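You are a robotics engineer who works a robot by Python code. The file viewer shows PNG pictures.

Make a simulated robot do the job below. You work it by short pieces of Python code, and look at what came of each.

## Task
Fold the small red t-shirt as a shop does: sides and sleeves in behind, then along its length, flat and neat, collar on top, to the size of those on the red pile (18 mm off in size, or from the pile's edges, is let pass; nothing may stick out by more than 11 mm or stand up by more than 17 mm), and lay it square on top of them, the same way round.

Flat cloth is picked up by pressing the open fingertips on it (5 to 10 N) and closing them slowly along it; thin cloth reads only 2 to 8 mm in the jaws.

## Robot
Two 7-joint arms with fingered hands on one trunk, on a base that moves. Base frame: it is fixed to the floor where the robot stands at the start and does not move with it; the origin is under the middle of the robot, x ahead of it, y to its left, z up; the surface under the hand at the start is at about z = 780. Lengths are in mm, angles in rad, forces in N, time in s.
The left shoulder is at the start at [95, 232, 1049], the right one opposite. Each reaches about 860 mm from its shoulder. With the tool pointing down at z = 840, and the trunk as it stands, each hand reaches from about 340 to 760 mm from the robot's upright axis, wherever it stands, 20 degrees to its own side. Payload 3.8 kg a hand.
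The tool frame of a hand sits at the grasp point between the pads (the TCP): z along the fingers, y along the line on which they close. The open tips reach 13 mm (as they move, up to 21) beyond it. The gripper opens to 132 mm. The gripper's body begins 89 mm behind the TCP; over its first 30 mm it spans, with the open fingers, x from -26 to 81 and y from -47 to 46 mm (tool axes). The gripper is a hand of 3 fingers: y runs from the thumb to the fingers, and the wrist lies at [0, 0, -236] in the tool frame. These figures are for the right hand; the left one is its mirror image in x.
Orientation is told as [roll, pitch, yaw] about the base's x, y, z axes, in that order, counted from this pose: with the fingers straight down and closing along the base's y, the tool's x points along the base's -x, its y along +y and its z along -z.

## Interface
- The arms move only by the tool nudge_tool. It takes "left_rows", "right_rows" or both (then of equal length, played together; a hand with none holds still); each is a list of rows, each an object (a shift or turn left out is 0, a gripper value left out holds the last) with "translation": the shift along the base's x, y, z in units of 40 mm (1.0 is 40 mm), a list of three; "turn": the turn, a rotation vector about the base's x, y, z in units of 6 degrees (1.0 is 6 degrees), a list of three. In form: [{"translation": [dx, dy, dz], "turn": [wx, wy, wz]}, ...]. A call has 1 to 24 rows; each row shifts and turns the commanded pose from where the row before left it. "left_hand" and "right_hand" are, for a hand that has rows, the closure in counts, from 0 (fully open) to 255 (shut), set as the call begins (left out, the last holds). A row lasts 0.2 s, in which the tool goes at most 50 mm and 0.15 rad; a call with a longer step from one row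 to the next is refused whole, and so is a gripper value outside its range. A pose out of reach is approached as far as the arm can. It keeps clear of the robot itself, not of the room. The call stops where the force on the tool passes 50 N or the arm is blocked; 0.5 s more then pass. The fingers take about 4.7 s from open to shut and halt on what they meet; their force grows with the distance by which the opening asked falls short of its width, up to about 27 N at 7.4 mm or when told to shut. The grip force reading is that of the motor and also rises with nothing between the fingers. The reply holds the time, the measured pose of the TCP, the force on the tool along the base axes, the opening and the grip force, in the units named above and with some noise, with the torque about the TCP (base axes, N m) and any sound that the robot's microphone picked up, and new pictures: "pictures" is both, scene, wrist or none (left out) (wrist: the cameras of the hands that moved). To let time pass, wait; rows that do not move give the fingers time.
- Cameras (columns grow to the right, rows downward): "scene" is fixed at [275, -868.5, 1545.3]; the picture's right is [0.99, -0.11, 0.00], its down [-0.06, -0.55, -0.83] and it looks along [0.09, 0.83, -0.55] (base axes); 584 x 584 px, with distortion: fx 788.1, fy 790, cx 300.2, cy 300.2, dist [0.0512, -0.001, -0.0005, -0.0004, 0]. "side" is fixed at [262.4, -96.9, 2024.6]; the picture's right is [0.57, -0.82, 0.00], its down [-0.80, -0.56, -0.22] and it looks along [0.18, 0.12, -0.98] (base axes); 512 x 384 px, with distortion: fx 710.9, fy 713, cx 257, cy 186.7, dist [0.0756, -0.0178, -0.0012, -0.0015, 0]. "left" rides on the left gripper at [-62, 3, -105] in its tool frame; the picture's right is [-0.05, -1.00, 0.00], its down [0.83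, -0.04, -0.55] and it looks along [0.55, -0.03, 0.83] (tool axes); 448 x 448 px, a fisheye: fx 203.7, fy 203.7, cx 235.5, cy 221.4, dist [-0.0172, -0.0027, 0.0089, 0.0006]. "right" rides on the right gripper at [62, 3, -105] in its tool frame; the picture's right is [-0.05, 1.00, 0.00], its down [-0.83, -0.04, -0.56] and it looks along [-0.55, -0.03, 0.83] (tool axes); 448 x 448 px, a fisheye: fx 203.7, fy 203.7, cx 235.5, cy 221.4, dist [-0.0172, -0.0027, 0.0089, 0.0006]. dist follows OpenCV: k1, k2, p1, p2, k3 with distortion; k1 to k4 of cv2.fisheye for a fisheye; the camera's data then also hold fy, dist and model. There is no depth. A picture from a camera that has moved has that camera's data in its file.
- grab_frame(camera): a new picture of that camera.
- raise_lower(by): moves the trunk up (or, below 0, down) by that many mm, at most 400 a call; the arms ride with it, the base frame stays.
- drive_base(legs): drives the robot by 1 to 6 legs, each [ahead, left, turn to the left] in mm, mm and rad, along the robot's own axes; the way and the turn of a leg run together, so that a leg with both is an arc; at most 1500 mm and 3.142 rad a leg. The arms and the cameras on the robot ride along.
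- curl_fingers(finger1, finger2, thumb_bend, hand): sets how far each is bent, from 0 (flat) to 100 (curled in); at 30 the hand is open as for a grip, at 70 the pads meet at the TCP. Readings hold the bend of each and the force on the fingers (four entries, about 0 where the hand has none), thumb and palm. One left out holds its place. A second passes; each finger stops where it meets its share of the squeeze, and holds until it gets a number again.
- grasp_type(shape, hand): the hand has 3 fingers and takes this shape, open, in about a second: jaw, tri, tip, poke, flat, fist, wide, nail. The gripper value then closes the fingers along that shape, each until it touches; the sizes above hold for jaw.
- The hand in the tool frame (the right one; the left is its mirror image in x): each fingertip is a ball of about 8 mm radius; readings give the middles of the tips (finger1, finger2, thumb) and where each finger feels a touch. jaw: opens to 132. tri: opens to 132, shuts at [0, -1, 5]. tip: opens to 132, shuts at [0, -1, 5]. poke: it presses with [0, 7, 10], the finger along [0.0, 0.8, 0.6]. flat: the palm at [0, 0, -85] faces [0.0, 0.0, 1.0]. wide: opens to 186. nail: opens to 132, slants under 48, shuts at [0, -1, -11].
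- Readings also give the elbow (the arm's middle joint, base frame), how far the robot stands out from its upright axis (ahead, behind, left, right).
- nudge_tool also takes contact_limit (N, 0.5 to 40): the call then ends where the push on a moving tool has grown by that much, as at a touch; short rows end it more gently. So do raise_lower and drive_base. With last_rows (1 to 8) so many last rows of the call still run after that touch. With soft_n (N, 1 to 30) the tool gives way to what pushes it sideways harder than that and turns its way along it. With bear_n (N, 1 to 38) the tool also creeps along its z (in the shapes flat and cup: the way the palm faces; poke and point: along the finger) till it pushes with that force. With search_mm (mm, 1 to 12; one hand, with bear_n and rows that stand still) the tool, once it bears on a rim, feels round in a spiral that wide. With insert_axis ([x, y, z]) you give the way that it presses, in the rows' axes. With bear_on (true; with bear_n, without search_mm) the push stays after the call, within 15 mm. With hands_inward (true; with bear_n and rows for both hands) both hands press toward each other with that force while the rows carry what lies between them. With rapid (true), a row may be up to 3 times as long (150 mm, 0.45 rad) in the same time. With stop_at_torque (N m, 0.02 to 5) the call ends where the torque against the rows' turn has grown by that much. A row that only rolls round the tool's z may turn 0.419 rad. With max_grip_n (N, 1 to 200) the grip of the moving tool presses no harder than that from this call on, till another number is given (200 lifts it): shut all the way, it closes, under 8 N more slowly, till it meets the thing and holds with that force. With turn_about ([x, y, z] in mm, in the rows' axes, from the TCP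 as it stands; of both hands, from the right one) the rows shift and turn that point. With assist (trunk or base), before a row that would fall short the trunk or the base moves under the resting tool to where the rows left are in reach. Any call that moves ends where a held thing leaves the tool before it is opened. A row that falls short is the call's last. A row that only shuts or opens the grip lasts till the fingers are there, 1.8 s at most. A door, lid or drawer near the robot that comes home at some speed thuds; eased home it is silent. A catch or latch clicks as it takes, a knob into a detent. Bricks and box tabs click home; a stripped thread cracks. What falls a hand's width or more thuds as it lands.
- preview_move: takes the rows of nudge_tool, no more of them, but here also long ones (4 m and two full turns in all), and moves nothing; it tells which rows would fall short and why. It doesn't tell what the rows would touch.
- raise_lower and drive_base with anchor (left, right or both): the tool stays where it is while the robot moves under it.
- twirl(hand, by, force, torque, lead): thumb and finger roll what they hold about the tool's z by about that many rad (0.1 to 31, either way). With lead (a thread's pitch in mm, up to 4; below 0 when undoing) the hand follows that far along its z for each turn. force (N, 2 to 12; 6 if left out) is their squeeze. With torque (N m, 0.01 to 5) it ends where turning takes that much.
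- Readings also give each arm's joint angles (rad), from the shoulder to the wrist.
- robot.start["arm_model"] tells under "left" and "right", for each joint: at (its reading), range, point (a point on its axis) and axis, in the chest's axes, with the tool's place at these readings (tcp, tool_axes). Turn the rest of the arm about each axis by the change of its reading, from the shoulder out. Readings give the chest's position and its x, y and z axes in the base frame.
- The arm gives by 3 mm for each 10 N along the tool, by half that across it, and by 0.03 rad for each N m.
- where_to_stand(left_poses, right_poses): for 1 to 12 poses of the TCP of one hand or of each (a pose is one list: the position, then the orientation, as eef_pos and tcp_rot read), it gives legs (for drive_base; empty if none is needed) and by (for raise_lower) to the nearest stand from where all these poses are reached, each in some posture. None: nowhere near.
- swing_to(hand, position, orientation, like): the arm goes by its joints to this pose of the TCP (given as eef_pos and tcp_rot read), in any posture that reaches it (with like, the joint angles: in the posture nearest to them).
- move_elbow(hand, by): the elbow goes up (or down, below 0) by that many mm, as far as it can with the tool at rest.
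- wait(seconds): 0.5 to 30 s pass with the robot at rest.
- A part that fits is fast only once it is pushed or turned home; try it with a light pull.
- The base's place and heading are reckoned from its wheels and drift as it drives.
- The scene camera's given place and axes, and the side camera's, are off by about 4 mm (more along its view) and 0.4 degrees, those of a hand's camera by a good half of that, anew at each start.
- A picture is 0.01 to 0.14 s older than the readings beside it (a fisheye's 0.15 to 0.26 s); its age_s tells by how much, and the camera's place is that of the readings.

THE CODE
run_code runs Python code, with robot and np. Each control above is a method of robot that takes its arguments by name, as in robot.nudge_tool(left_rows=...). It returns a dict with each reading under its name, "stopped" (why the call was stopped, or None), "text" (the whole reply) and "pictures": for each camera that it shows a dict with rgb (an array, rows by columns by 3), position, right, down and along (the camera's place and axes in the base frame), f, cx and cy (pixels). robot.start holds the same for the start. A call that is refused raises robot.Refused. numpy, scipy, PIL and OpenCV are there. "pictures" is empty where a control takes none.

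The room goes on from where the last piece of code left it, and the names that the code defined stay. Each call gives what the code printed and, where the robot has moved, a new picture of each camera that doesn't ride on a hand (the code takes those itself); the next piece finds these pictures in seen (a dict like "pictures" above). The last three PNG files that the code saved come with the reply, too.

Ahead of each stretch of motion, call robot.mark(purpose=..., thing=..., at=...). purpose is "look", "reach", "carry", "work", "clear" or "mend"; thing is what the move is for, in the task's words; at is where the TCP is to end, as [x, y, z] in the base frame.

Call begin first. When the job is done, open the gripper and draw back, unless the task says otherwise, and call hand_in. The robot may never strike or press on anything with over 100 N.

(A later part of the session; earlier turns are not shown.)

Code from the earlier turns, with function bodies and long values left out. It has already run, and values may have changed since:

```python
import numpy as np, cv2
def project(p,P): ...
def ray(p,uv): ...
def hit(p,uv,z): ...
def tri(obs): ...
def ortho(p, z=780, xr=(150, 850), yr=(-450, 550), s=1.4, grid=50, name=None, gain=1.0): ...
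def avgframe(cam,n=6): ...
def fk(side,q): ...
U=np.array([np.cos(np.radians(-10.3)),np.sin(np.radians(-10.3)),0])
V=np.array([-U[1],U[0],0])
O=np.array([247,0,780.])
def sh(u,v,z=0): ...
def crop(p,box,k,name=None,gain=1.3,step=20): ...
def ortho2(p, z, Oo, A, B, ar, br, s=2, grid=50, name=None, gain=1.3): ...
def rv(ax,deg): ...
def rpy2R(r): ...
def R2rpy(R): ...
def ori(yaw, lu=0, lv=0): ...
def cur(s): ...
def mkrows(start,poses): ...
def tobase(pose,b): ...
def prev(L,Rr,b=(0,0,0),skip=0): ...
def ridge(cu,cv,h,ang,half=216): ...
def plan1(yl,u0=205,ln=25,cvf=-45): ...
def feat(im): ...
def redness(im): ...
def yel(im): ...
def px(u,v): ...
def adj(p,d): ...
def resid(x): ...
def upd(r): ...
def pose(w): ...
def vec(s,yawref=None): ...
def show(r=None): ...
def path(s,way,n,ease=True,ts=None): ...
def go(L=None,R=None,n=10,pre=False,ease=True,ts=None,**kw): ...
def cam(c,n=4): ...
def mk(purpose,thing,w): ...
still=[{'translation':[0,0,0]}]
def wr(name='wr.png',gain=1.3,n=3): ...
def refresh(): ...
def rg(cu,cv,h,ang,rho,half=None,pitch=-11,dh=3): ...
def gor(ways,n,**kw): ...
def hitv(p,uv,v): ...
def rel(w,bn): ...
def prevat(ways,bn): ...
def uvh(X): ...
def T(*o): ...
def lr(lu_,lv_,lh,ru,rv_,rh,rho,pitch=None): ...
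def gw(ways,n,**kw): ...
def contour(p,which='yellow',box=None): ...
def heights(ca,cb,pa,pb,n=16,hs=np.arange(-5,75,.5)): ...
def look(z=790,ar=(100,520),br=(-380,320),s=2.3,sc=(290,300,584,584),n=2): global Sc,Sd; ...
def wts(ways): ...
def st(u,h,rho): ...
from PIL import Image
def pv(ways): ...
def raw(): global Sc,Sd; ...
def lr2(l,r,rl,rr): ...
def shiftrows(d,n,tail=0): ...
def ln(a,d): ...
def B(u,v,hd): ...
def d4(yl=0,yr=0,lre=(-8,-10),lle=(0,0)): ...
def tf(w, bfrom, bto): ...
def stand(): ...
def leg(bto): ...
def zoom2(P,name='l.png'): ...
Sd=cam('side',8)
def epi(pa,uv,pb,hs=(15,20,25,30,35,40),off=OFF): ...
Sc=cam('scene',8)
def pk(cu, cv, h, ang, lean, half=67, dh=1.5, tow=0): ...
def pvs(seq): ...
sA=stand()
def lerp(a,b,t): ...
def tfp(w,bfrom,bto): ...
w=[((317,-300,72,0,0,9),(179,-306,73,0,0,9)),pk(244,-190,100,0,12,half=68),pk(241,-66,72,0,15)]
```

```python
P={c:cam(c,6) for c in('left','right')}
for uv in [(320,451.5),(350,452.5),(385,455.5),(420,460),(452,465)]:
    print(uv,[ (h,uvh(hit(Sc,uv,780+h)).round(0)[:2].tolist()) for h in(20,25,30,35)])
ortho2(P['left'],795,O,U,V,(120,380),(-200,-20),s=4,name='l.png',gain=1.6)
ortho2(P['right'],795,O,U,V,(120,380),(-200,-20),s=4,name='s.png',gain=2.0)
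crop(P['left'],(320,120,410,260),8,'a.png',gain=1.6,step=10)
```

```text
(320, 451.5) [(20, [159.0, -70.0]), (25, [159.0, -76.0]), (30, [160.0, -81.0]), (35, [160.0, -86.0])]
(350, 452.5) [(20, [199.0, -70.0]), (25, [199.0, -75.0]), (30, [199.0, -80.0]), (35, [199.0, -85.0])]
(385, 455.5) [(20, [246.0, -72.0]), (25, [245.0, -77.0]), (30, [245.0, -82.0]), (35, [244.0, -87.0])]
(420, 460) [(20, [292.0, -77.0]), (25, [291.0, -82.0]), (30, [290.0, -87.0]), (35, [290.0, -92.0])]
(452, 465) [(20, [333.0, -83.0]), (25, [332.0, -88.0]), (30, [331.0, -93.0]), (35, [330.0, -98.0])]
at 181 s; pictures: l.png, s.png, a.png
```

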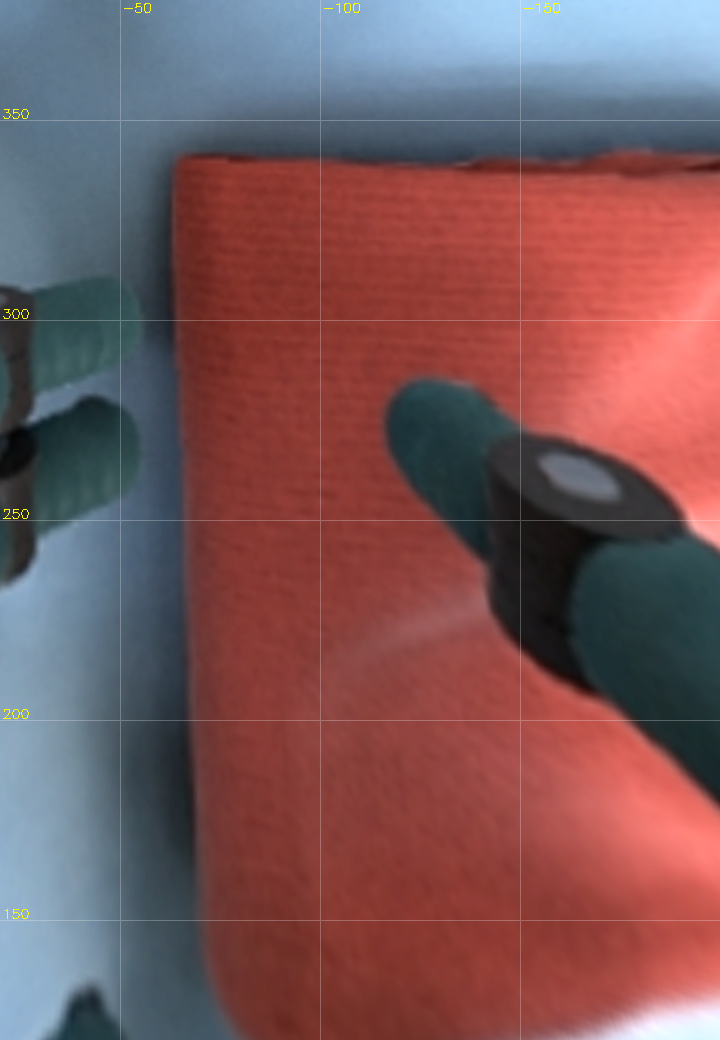

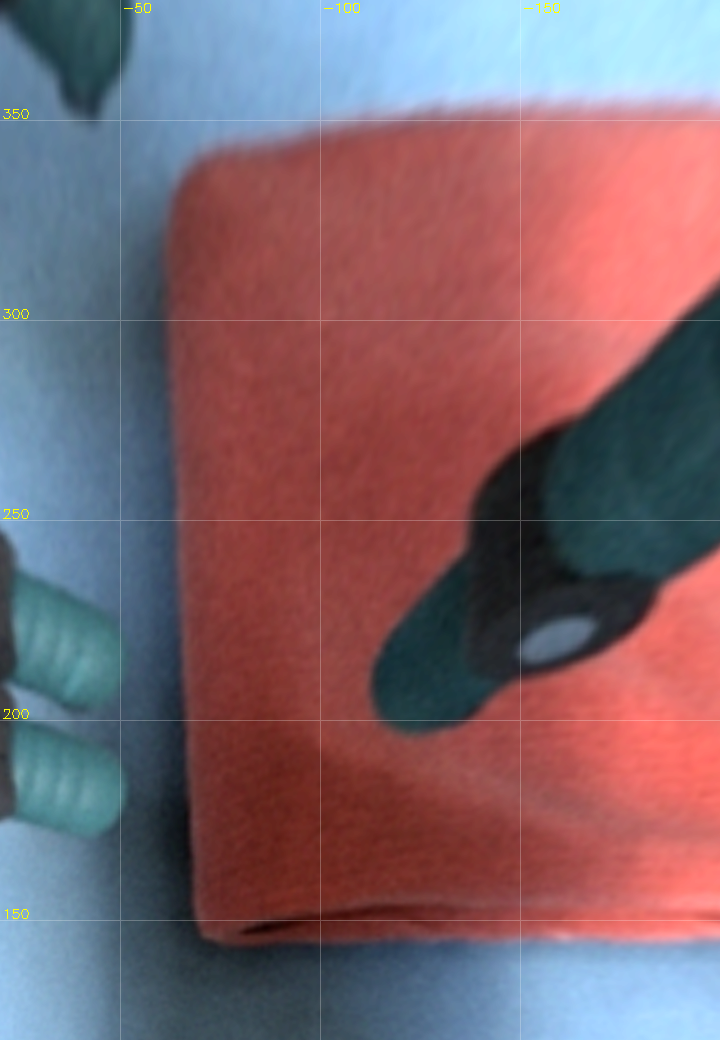

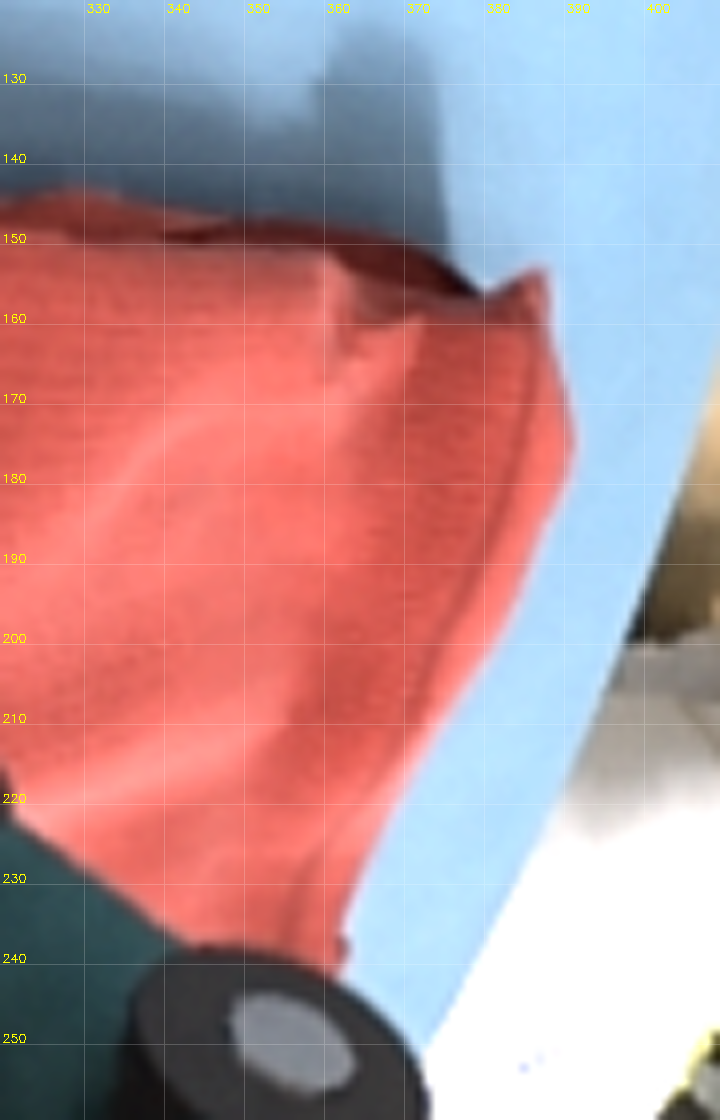

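```python
Lw=(312,-74,26,2,0,15);Rw=(173,-79,28,2,0,15)
mk('reach','small red t-shirt: pinch both corners of the fold',Rw)
r=go([Lw],[Rw],6)
r=upd(robot.nudge_tool(left_rows=still*4,right_rows=still*4,bear_n=6));show(r)
P=wr();zoom2(P)
```

```text
t 182.6 stopped None []
left [312.3 -74.5  26.    1.8   0.1  15.1] F(u,v,z) [-0.1 -0.   0.3] w 37.8 g 0.0 ff [0.0, 0.1, 0.1, 0.0, 0.1, 0.0] tips [[-12.3, 27.0, 5.1], [12.1, 27.4, 6.1], [-0.1, -28.5, 4.6]]
right [173.6 -78.9  27.3   2.5  -0.1  14.7] F(u,v,z) [ 0.7 -0.4  0.1] w 37.1 g 0.0 ff [0.0, 0.0, 0.1, 0.1, 0.0, 0.0] tips [[12.5, 26.2, 6.0], [-12.2, 26.9, 4.4], [0.5, -28.5, 4.0]]
t 184.1 stopped None []
left [312.5 -75.   22.3   2.   -0.1  14.9] F(u,v,z) [-0.1  1.8  5.1] w 38.8 g 0.1 ff [4.6, 0.2, 0.0, 0.1, 0.1, 0.0] tips [[-12.3, 27.0, 5.1], [11.9, 27.2, 5.4], [-0.1, -28.5, 4.6]]
right [173.5 -79.4  24.1   2.3  -0.2  14.7] F(u,v,z) [0.7 1.2 4.9] w 38.1 g 0.1 ff [2.3, 2.2, 0.0, 0.0, 0.0, 0.1] tips [[11.9, 27.4, 5.2], [-12.2, 26.9, 4.4], [0.5, -28.5, 4.0]]
at 184 s; pictures: scene, side, wr.png, l.png
```

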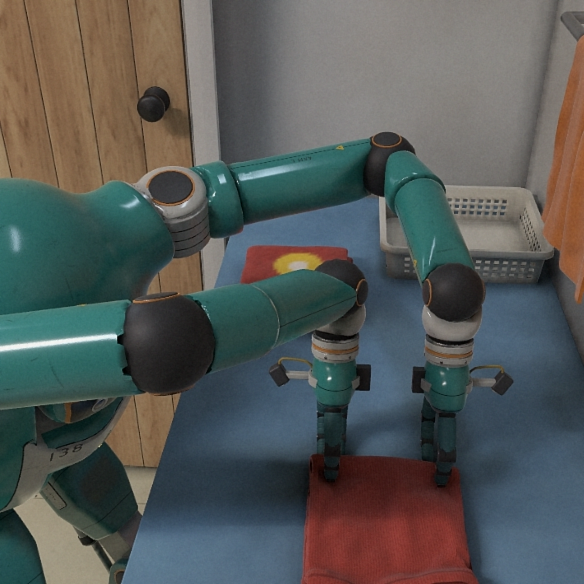

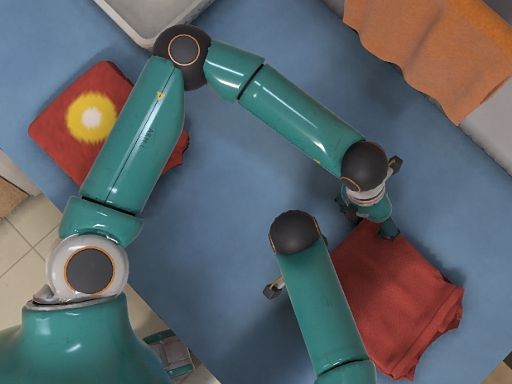

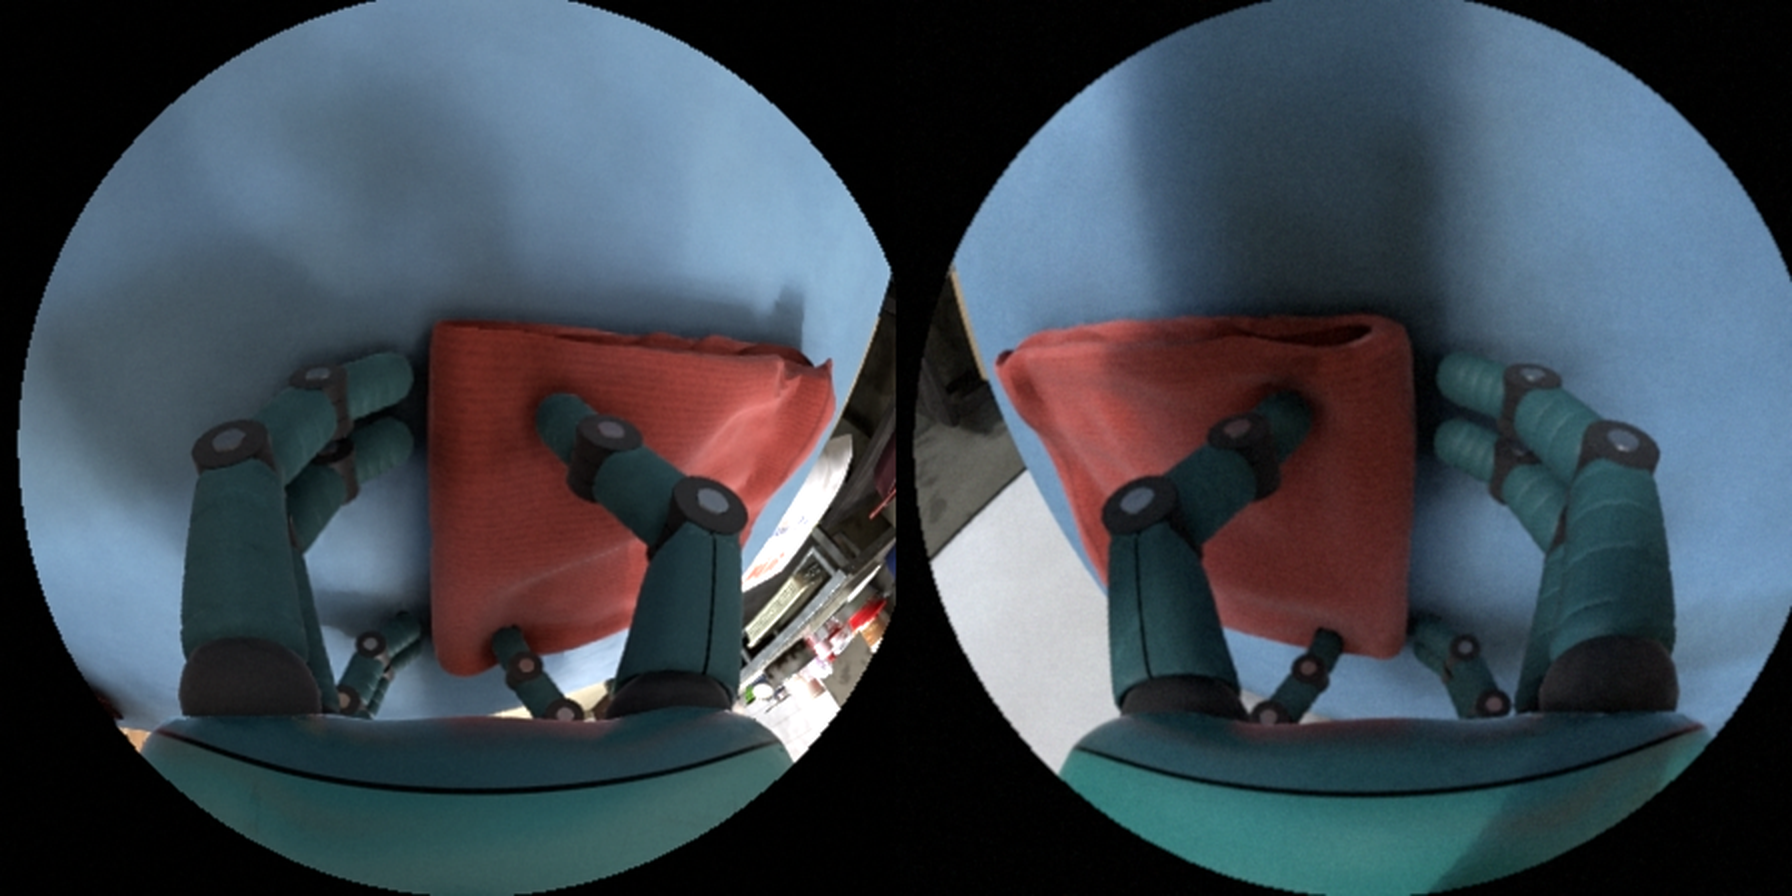

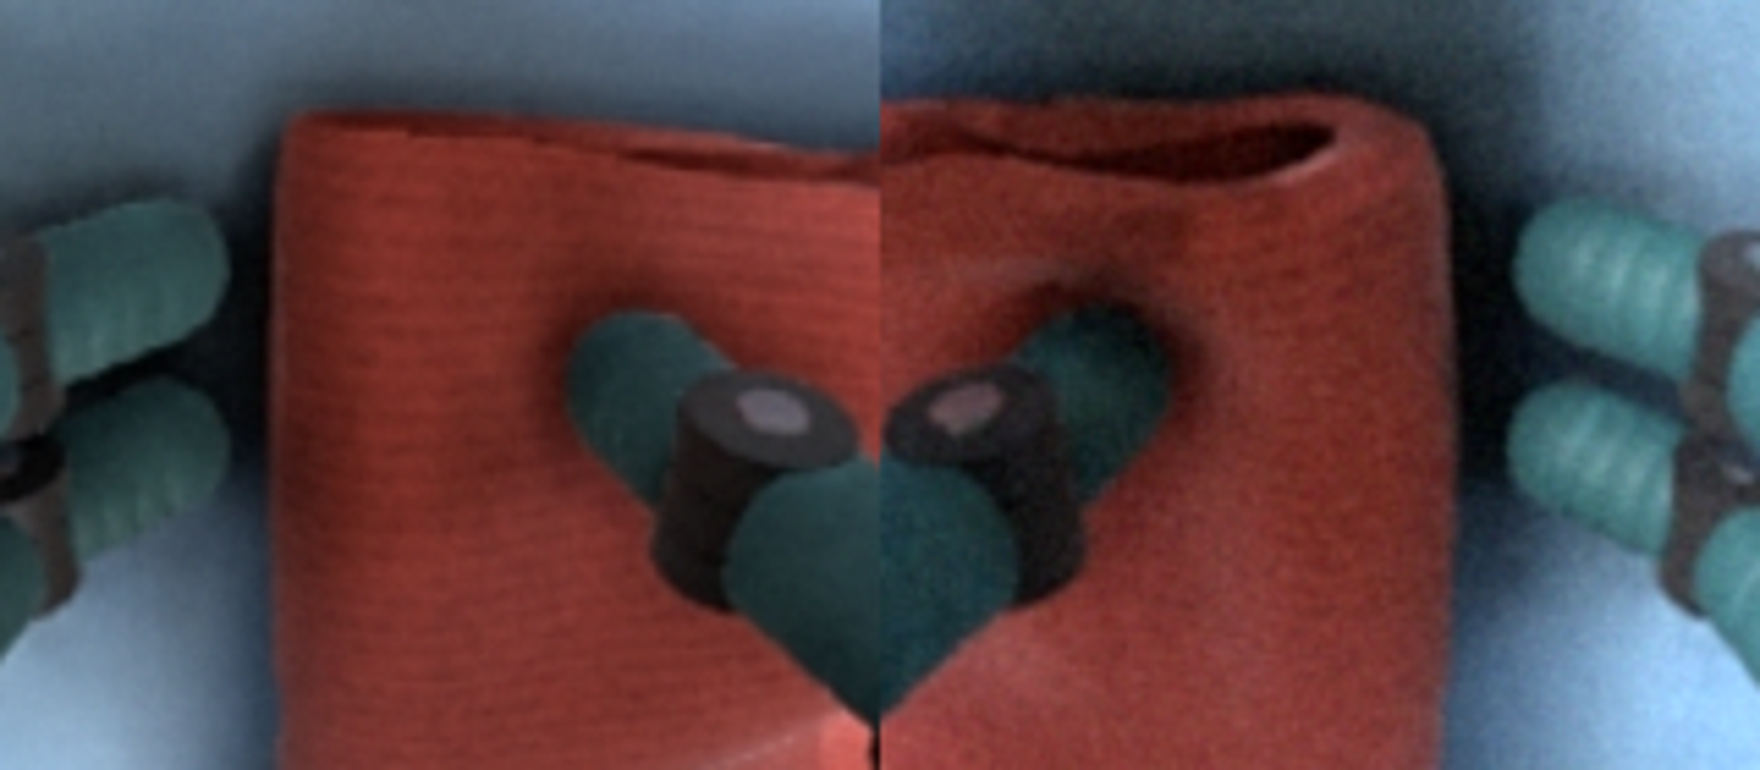

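```python
l0=vec('left');r0=vec('right')
Lw=(312.5,-88.5,20.8,2,-0.7,22);Rw=(173.5,-93,22.6,2,-0.7,22)
Lr=mkrows(cur('left'),[pose(w) for w in path('left',[Lw],5,False)])+still*4
Rr=mkrows(cur('right'),[pose(w) for w in path('right',[Rw],5,False)])+still*4
r=upd(robot.nudge_tool(left_rows=Lr,right_rows=Rr,left_hand=255,right_hand=255,max_grip_n=11));show(r)
P=wr();zoom2(P)
```

```text
t 186.5 stopped None []
left [311.8 -88.7  19.5   2.1  -0.7  22.4] F(u,v,z) [-0.2  0.7  2.3] w 0.0 g 10.5 ff [0.0, 0.1, 0.0, 0.0, 0.0, 0.0] tips [[-12.1, 5.7, 7.5], [11.8, 10.5, 5.8], [-0.1, -14.4, 6.1]]
right [174.1 -94.   21.1   2.1  -0.9  22.2] F(u,v,z) [1.1 0.5 2.7] w 0.0 g 11.1 ff [0.1, 0.0, 0.0, 0.1, 0.0, 0.0] tips [[12.4, 5.5, 7.0], [-11.7, 7.9, 6.6], [-0.1, -16.9, 5.5]]
at 189 s; pictures: scene, side, wr.png, l.png
```

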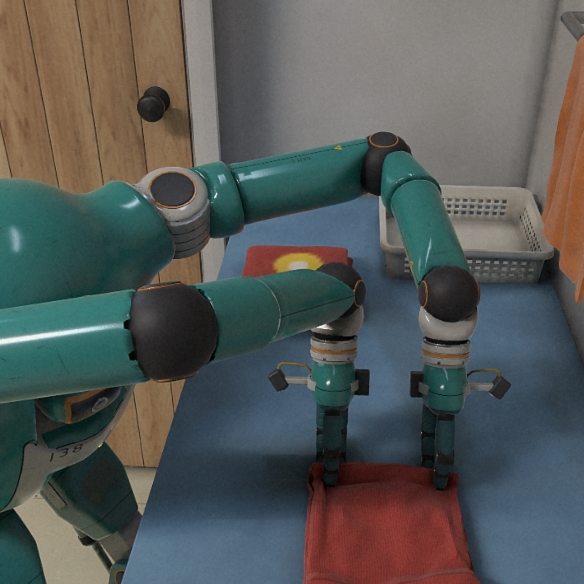

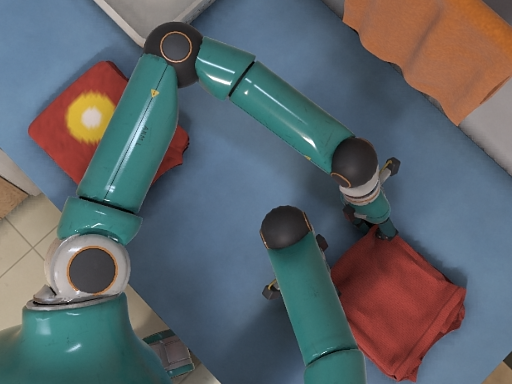

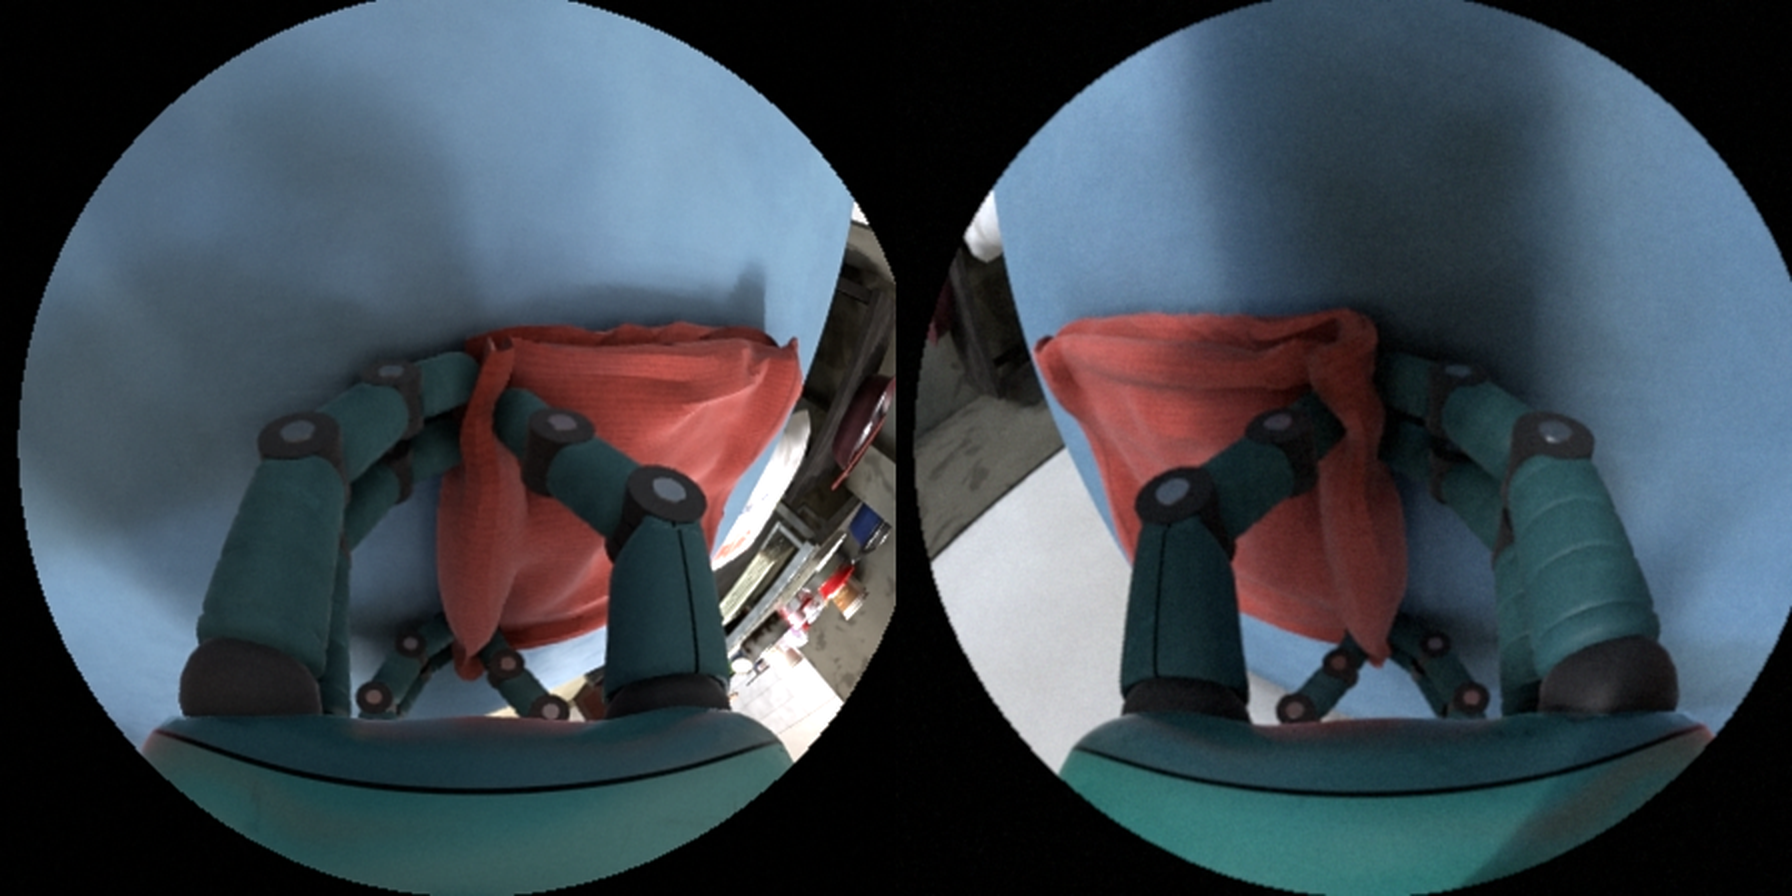

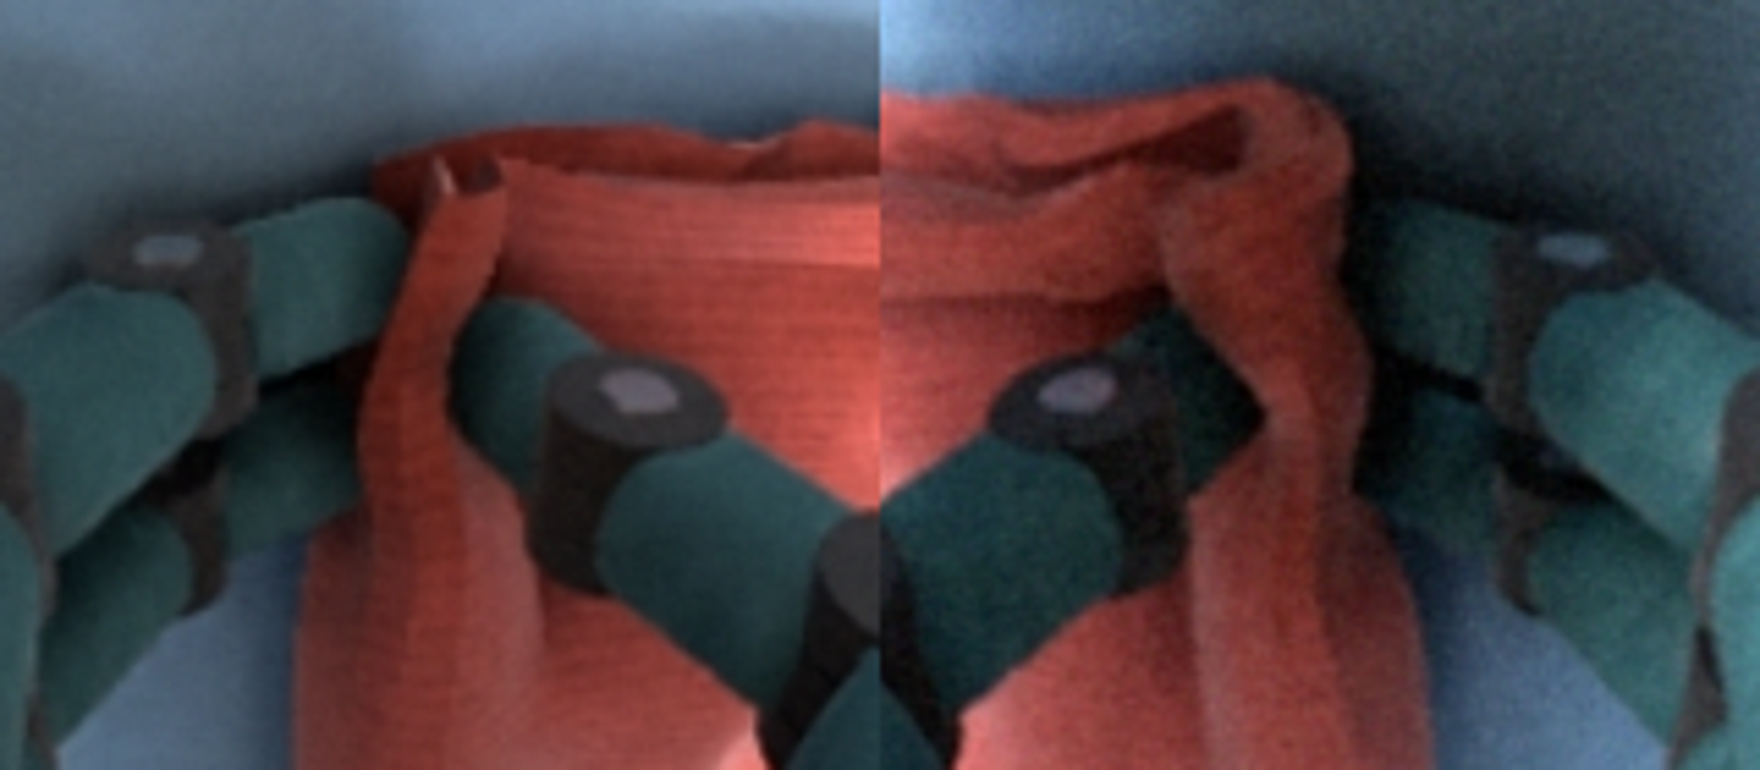

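```python
Sd_prev=Sd
look(z=797,ar=(100,400),br=(-400,0),s=3.3,sc=(280,420,500,584),n=6)
P={c:cam(c,8) for c in('left','right')}
a=np.clip(P['left']['rgb'][150:350,190:310]*1.7,0,255).astype(np.uint8);b=np.clip(P['right']['rgb'][150:350,160:280]*2.4,0,255).astype(np.uint8)
Image.fromarray(np.hstack([a,b])).resize((1440,1200),Image.BICUBIC).save('l.png')
```

```text
at 189 s; pictures: a.png, s.png, l.png
```

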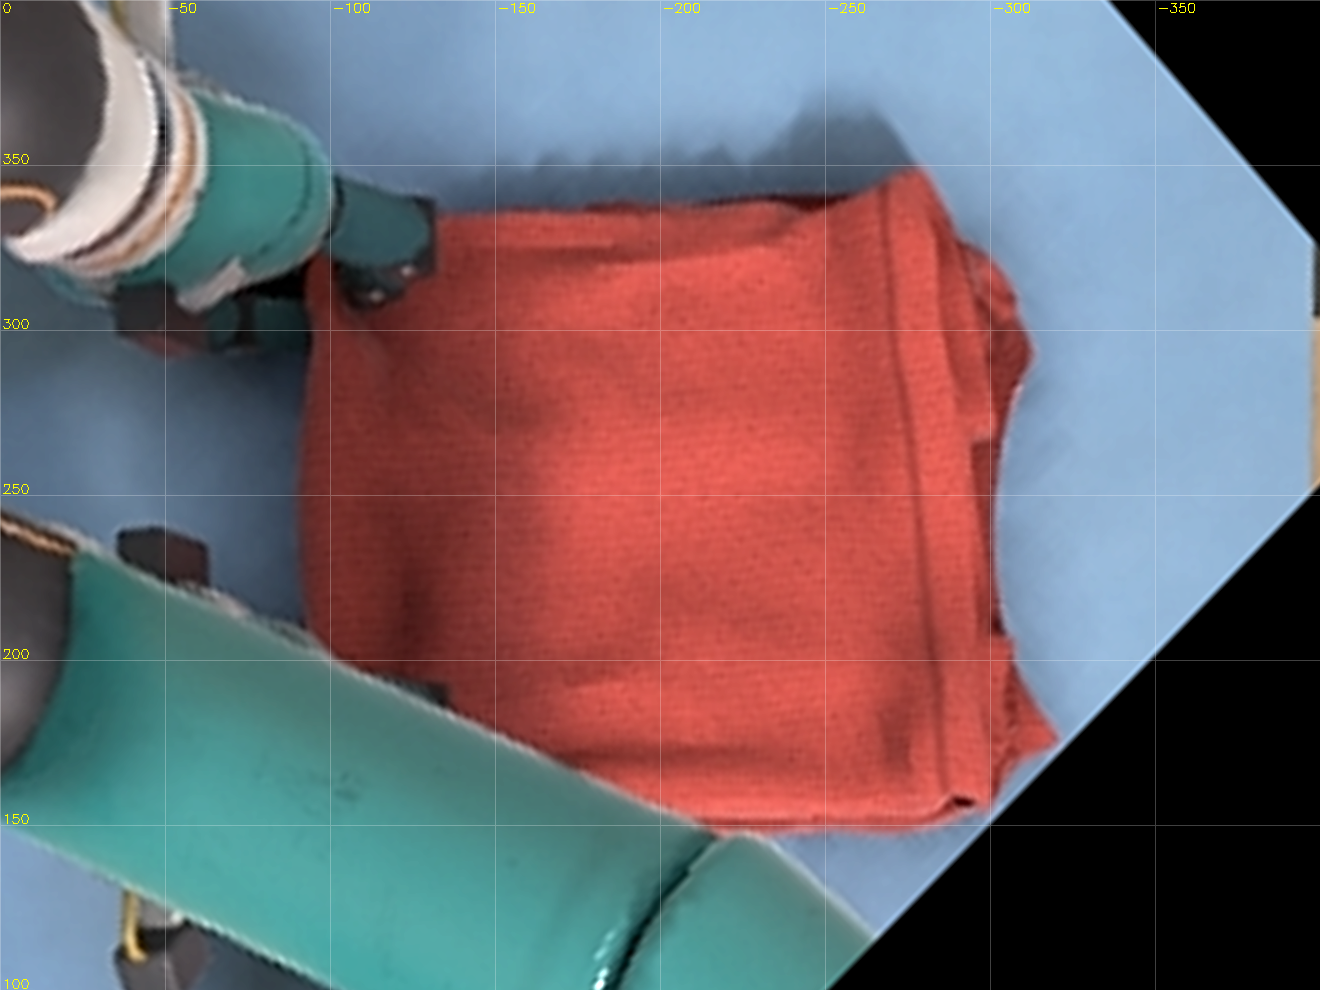

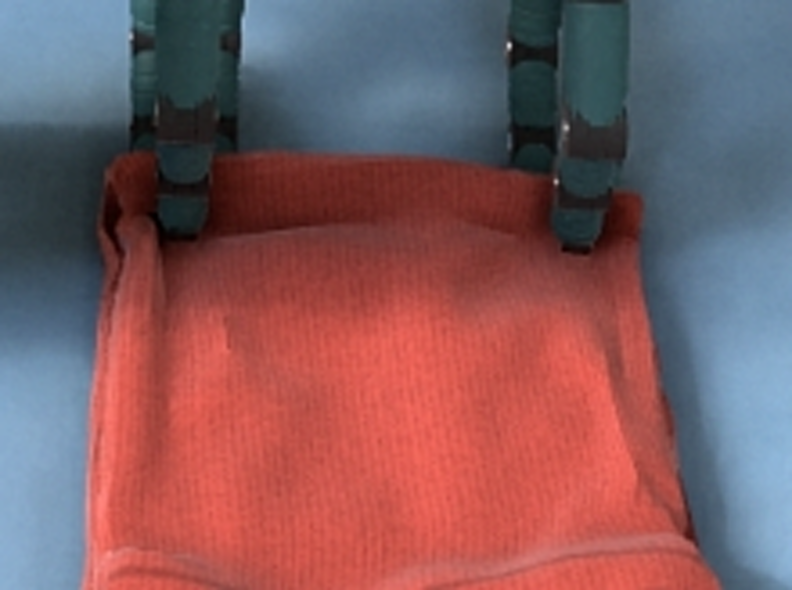

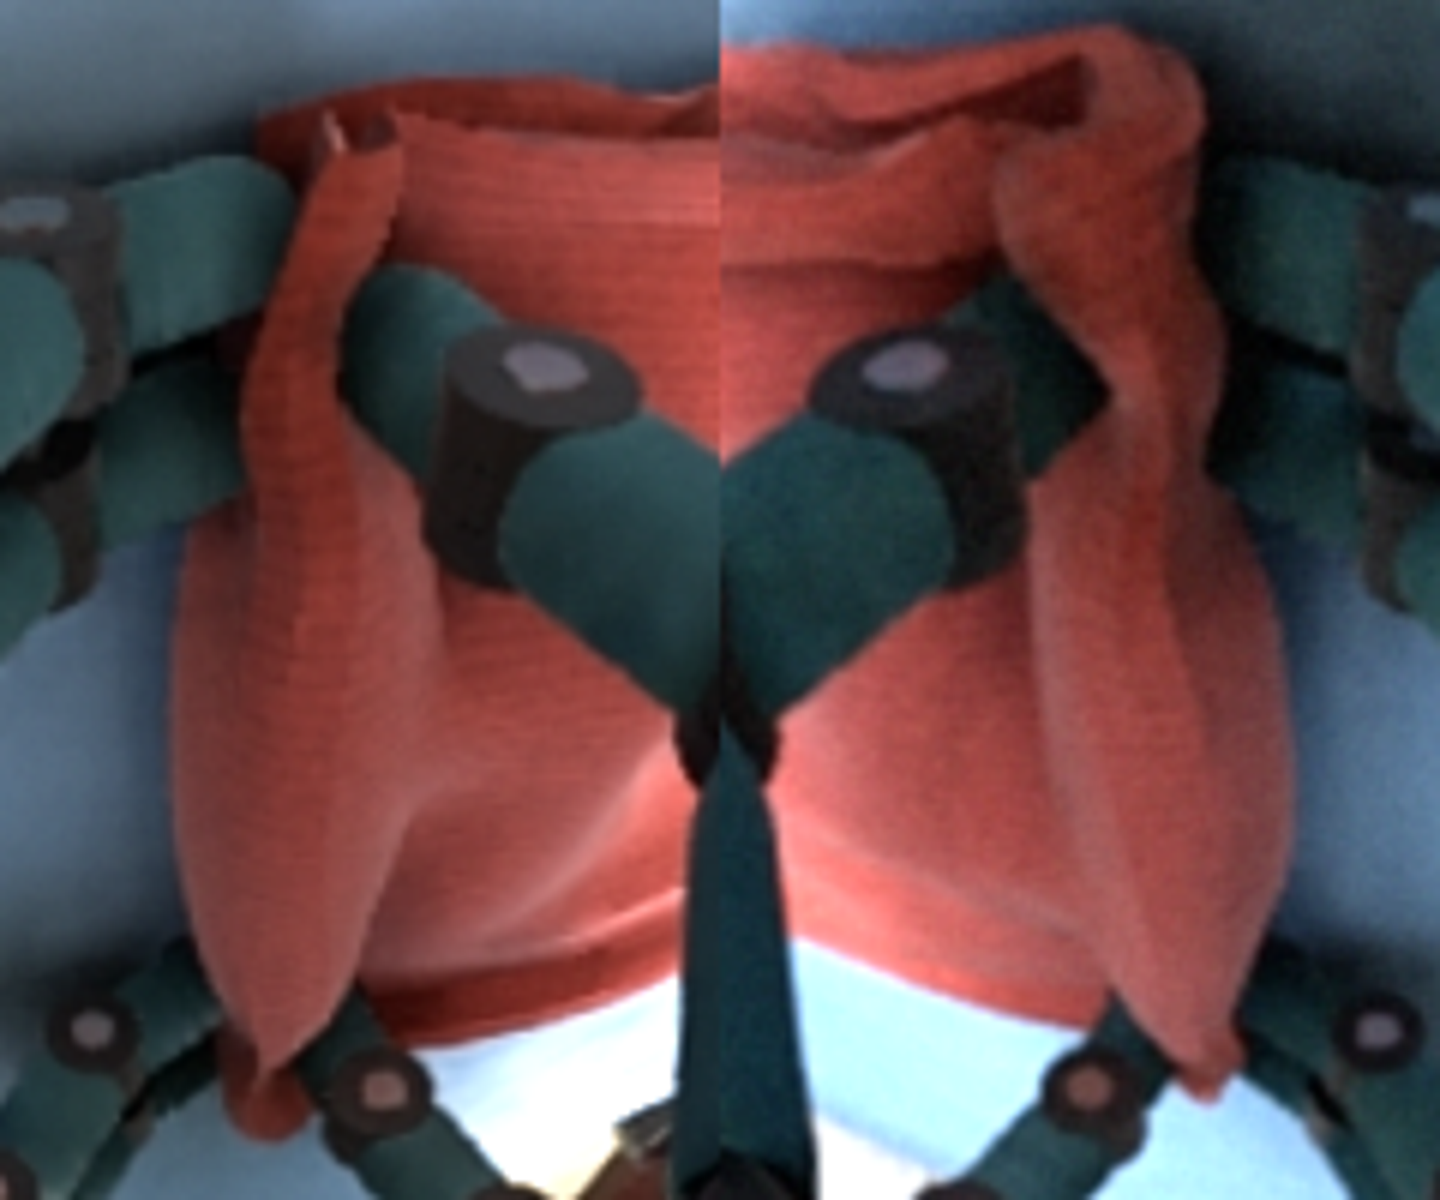

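```python
def pk2(cu,cv,h,ang,lean): return pk(cu,cv,h,ang,lean,half=69.3)
w=[pk2(241,-122,68,2,14),pk2(236,-190,150,2,5),pk2(226,-255,240,3,0),pk2(212,-275,282,8,0)]
mk('carry','small red t-shirt: lift the folded shirt by its fold',w[-1][1])
r=gw(w,17,ts=[0.18,0.5,0.82,1])
raw();P=wr()
```

```text
t 193.1 stopped None []
left [ 280.8 -265.6  280.     7.8    0.3   -0.1] F(u,v,z) [-0.2  0.4 -0.2] w 0.0 g 11.0 ff [0.1, 0.0, 0.1, 0.0, 0.0, 0.0] tips [[-12.3, 6.7, 6.1], [12.0, 9.0, 5.3], [-0.6, -11.8, 4.7]]
right [ 142.7 -284.9  282.3    8.1    0.4    0.2] F(u,v,z) [ 0.9 -0.3 -0.8] w 0.0 g 11.1 ff [0.0, 0.0, 0.1, 0.0, 0.0, 0.0] tips [[11.6, 5.8, 5.9], [-12.2, 7.2, 5.9], [0.0, -15.1, 4.4]]
at 194 s; pictures: scene, side, s.png, a.png, wr.png
```

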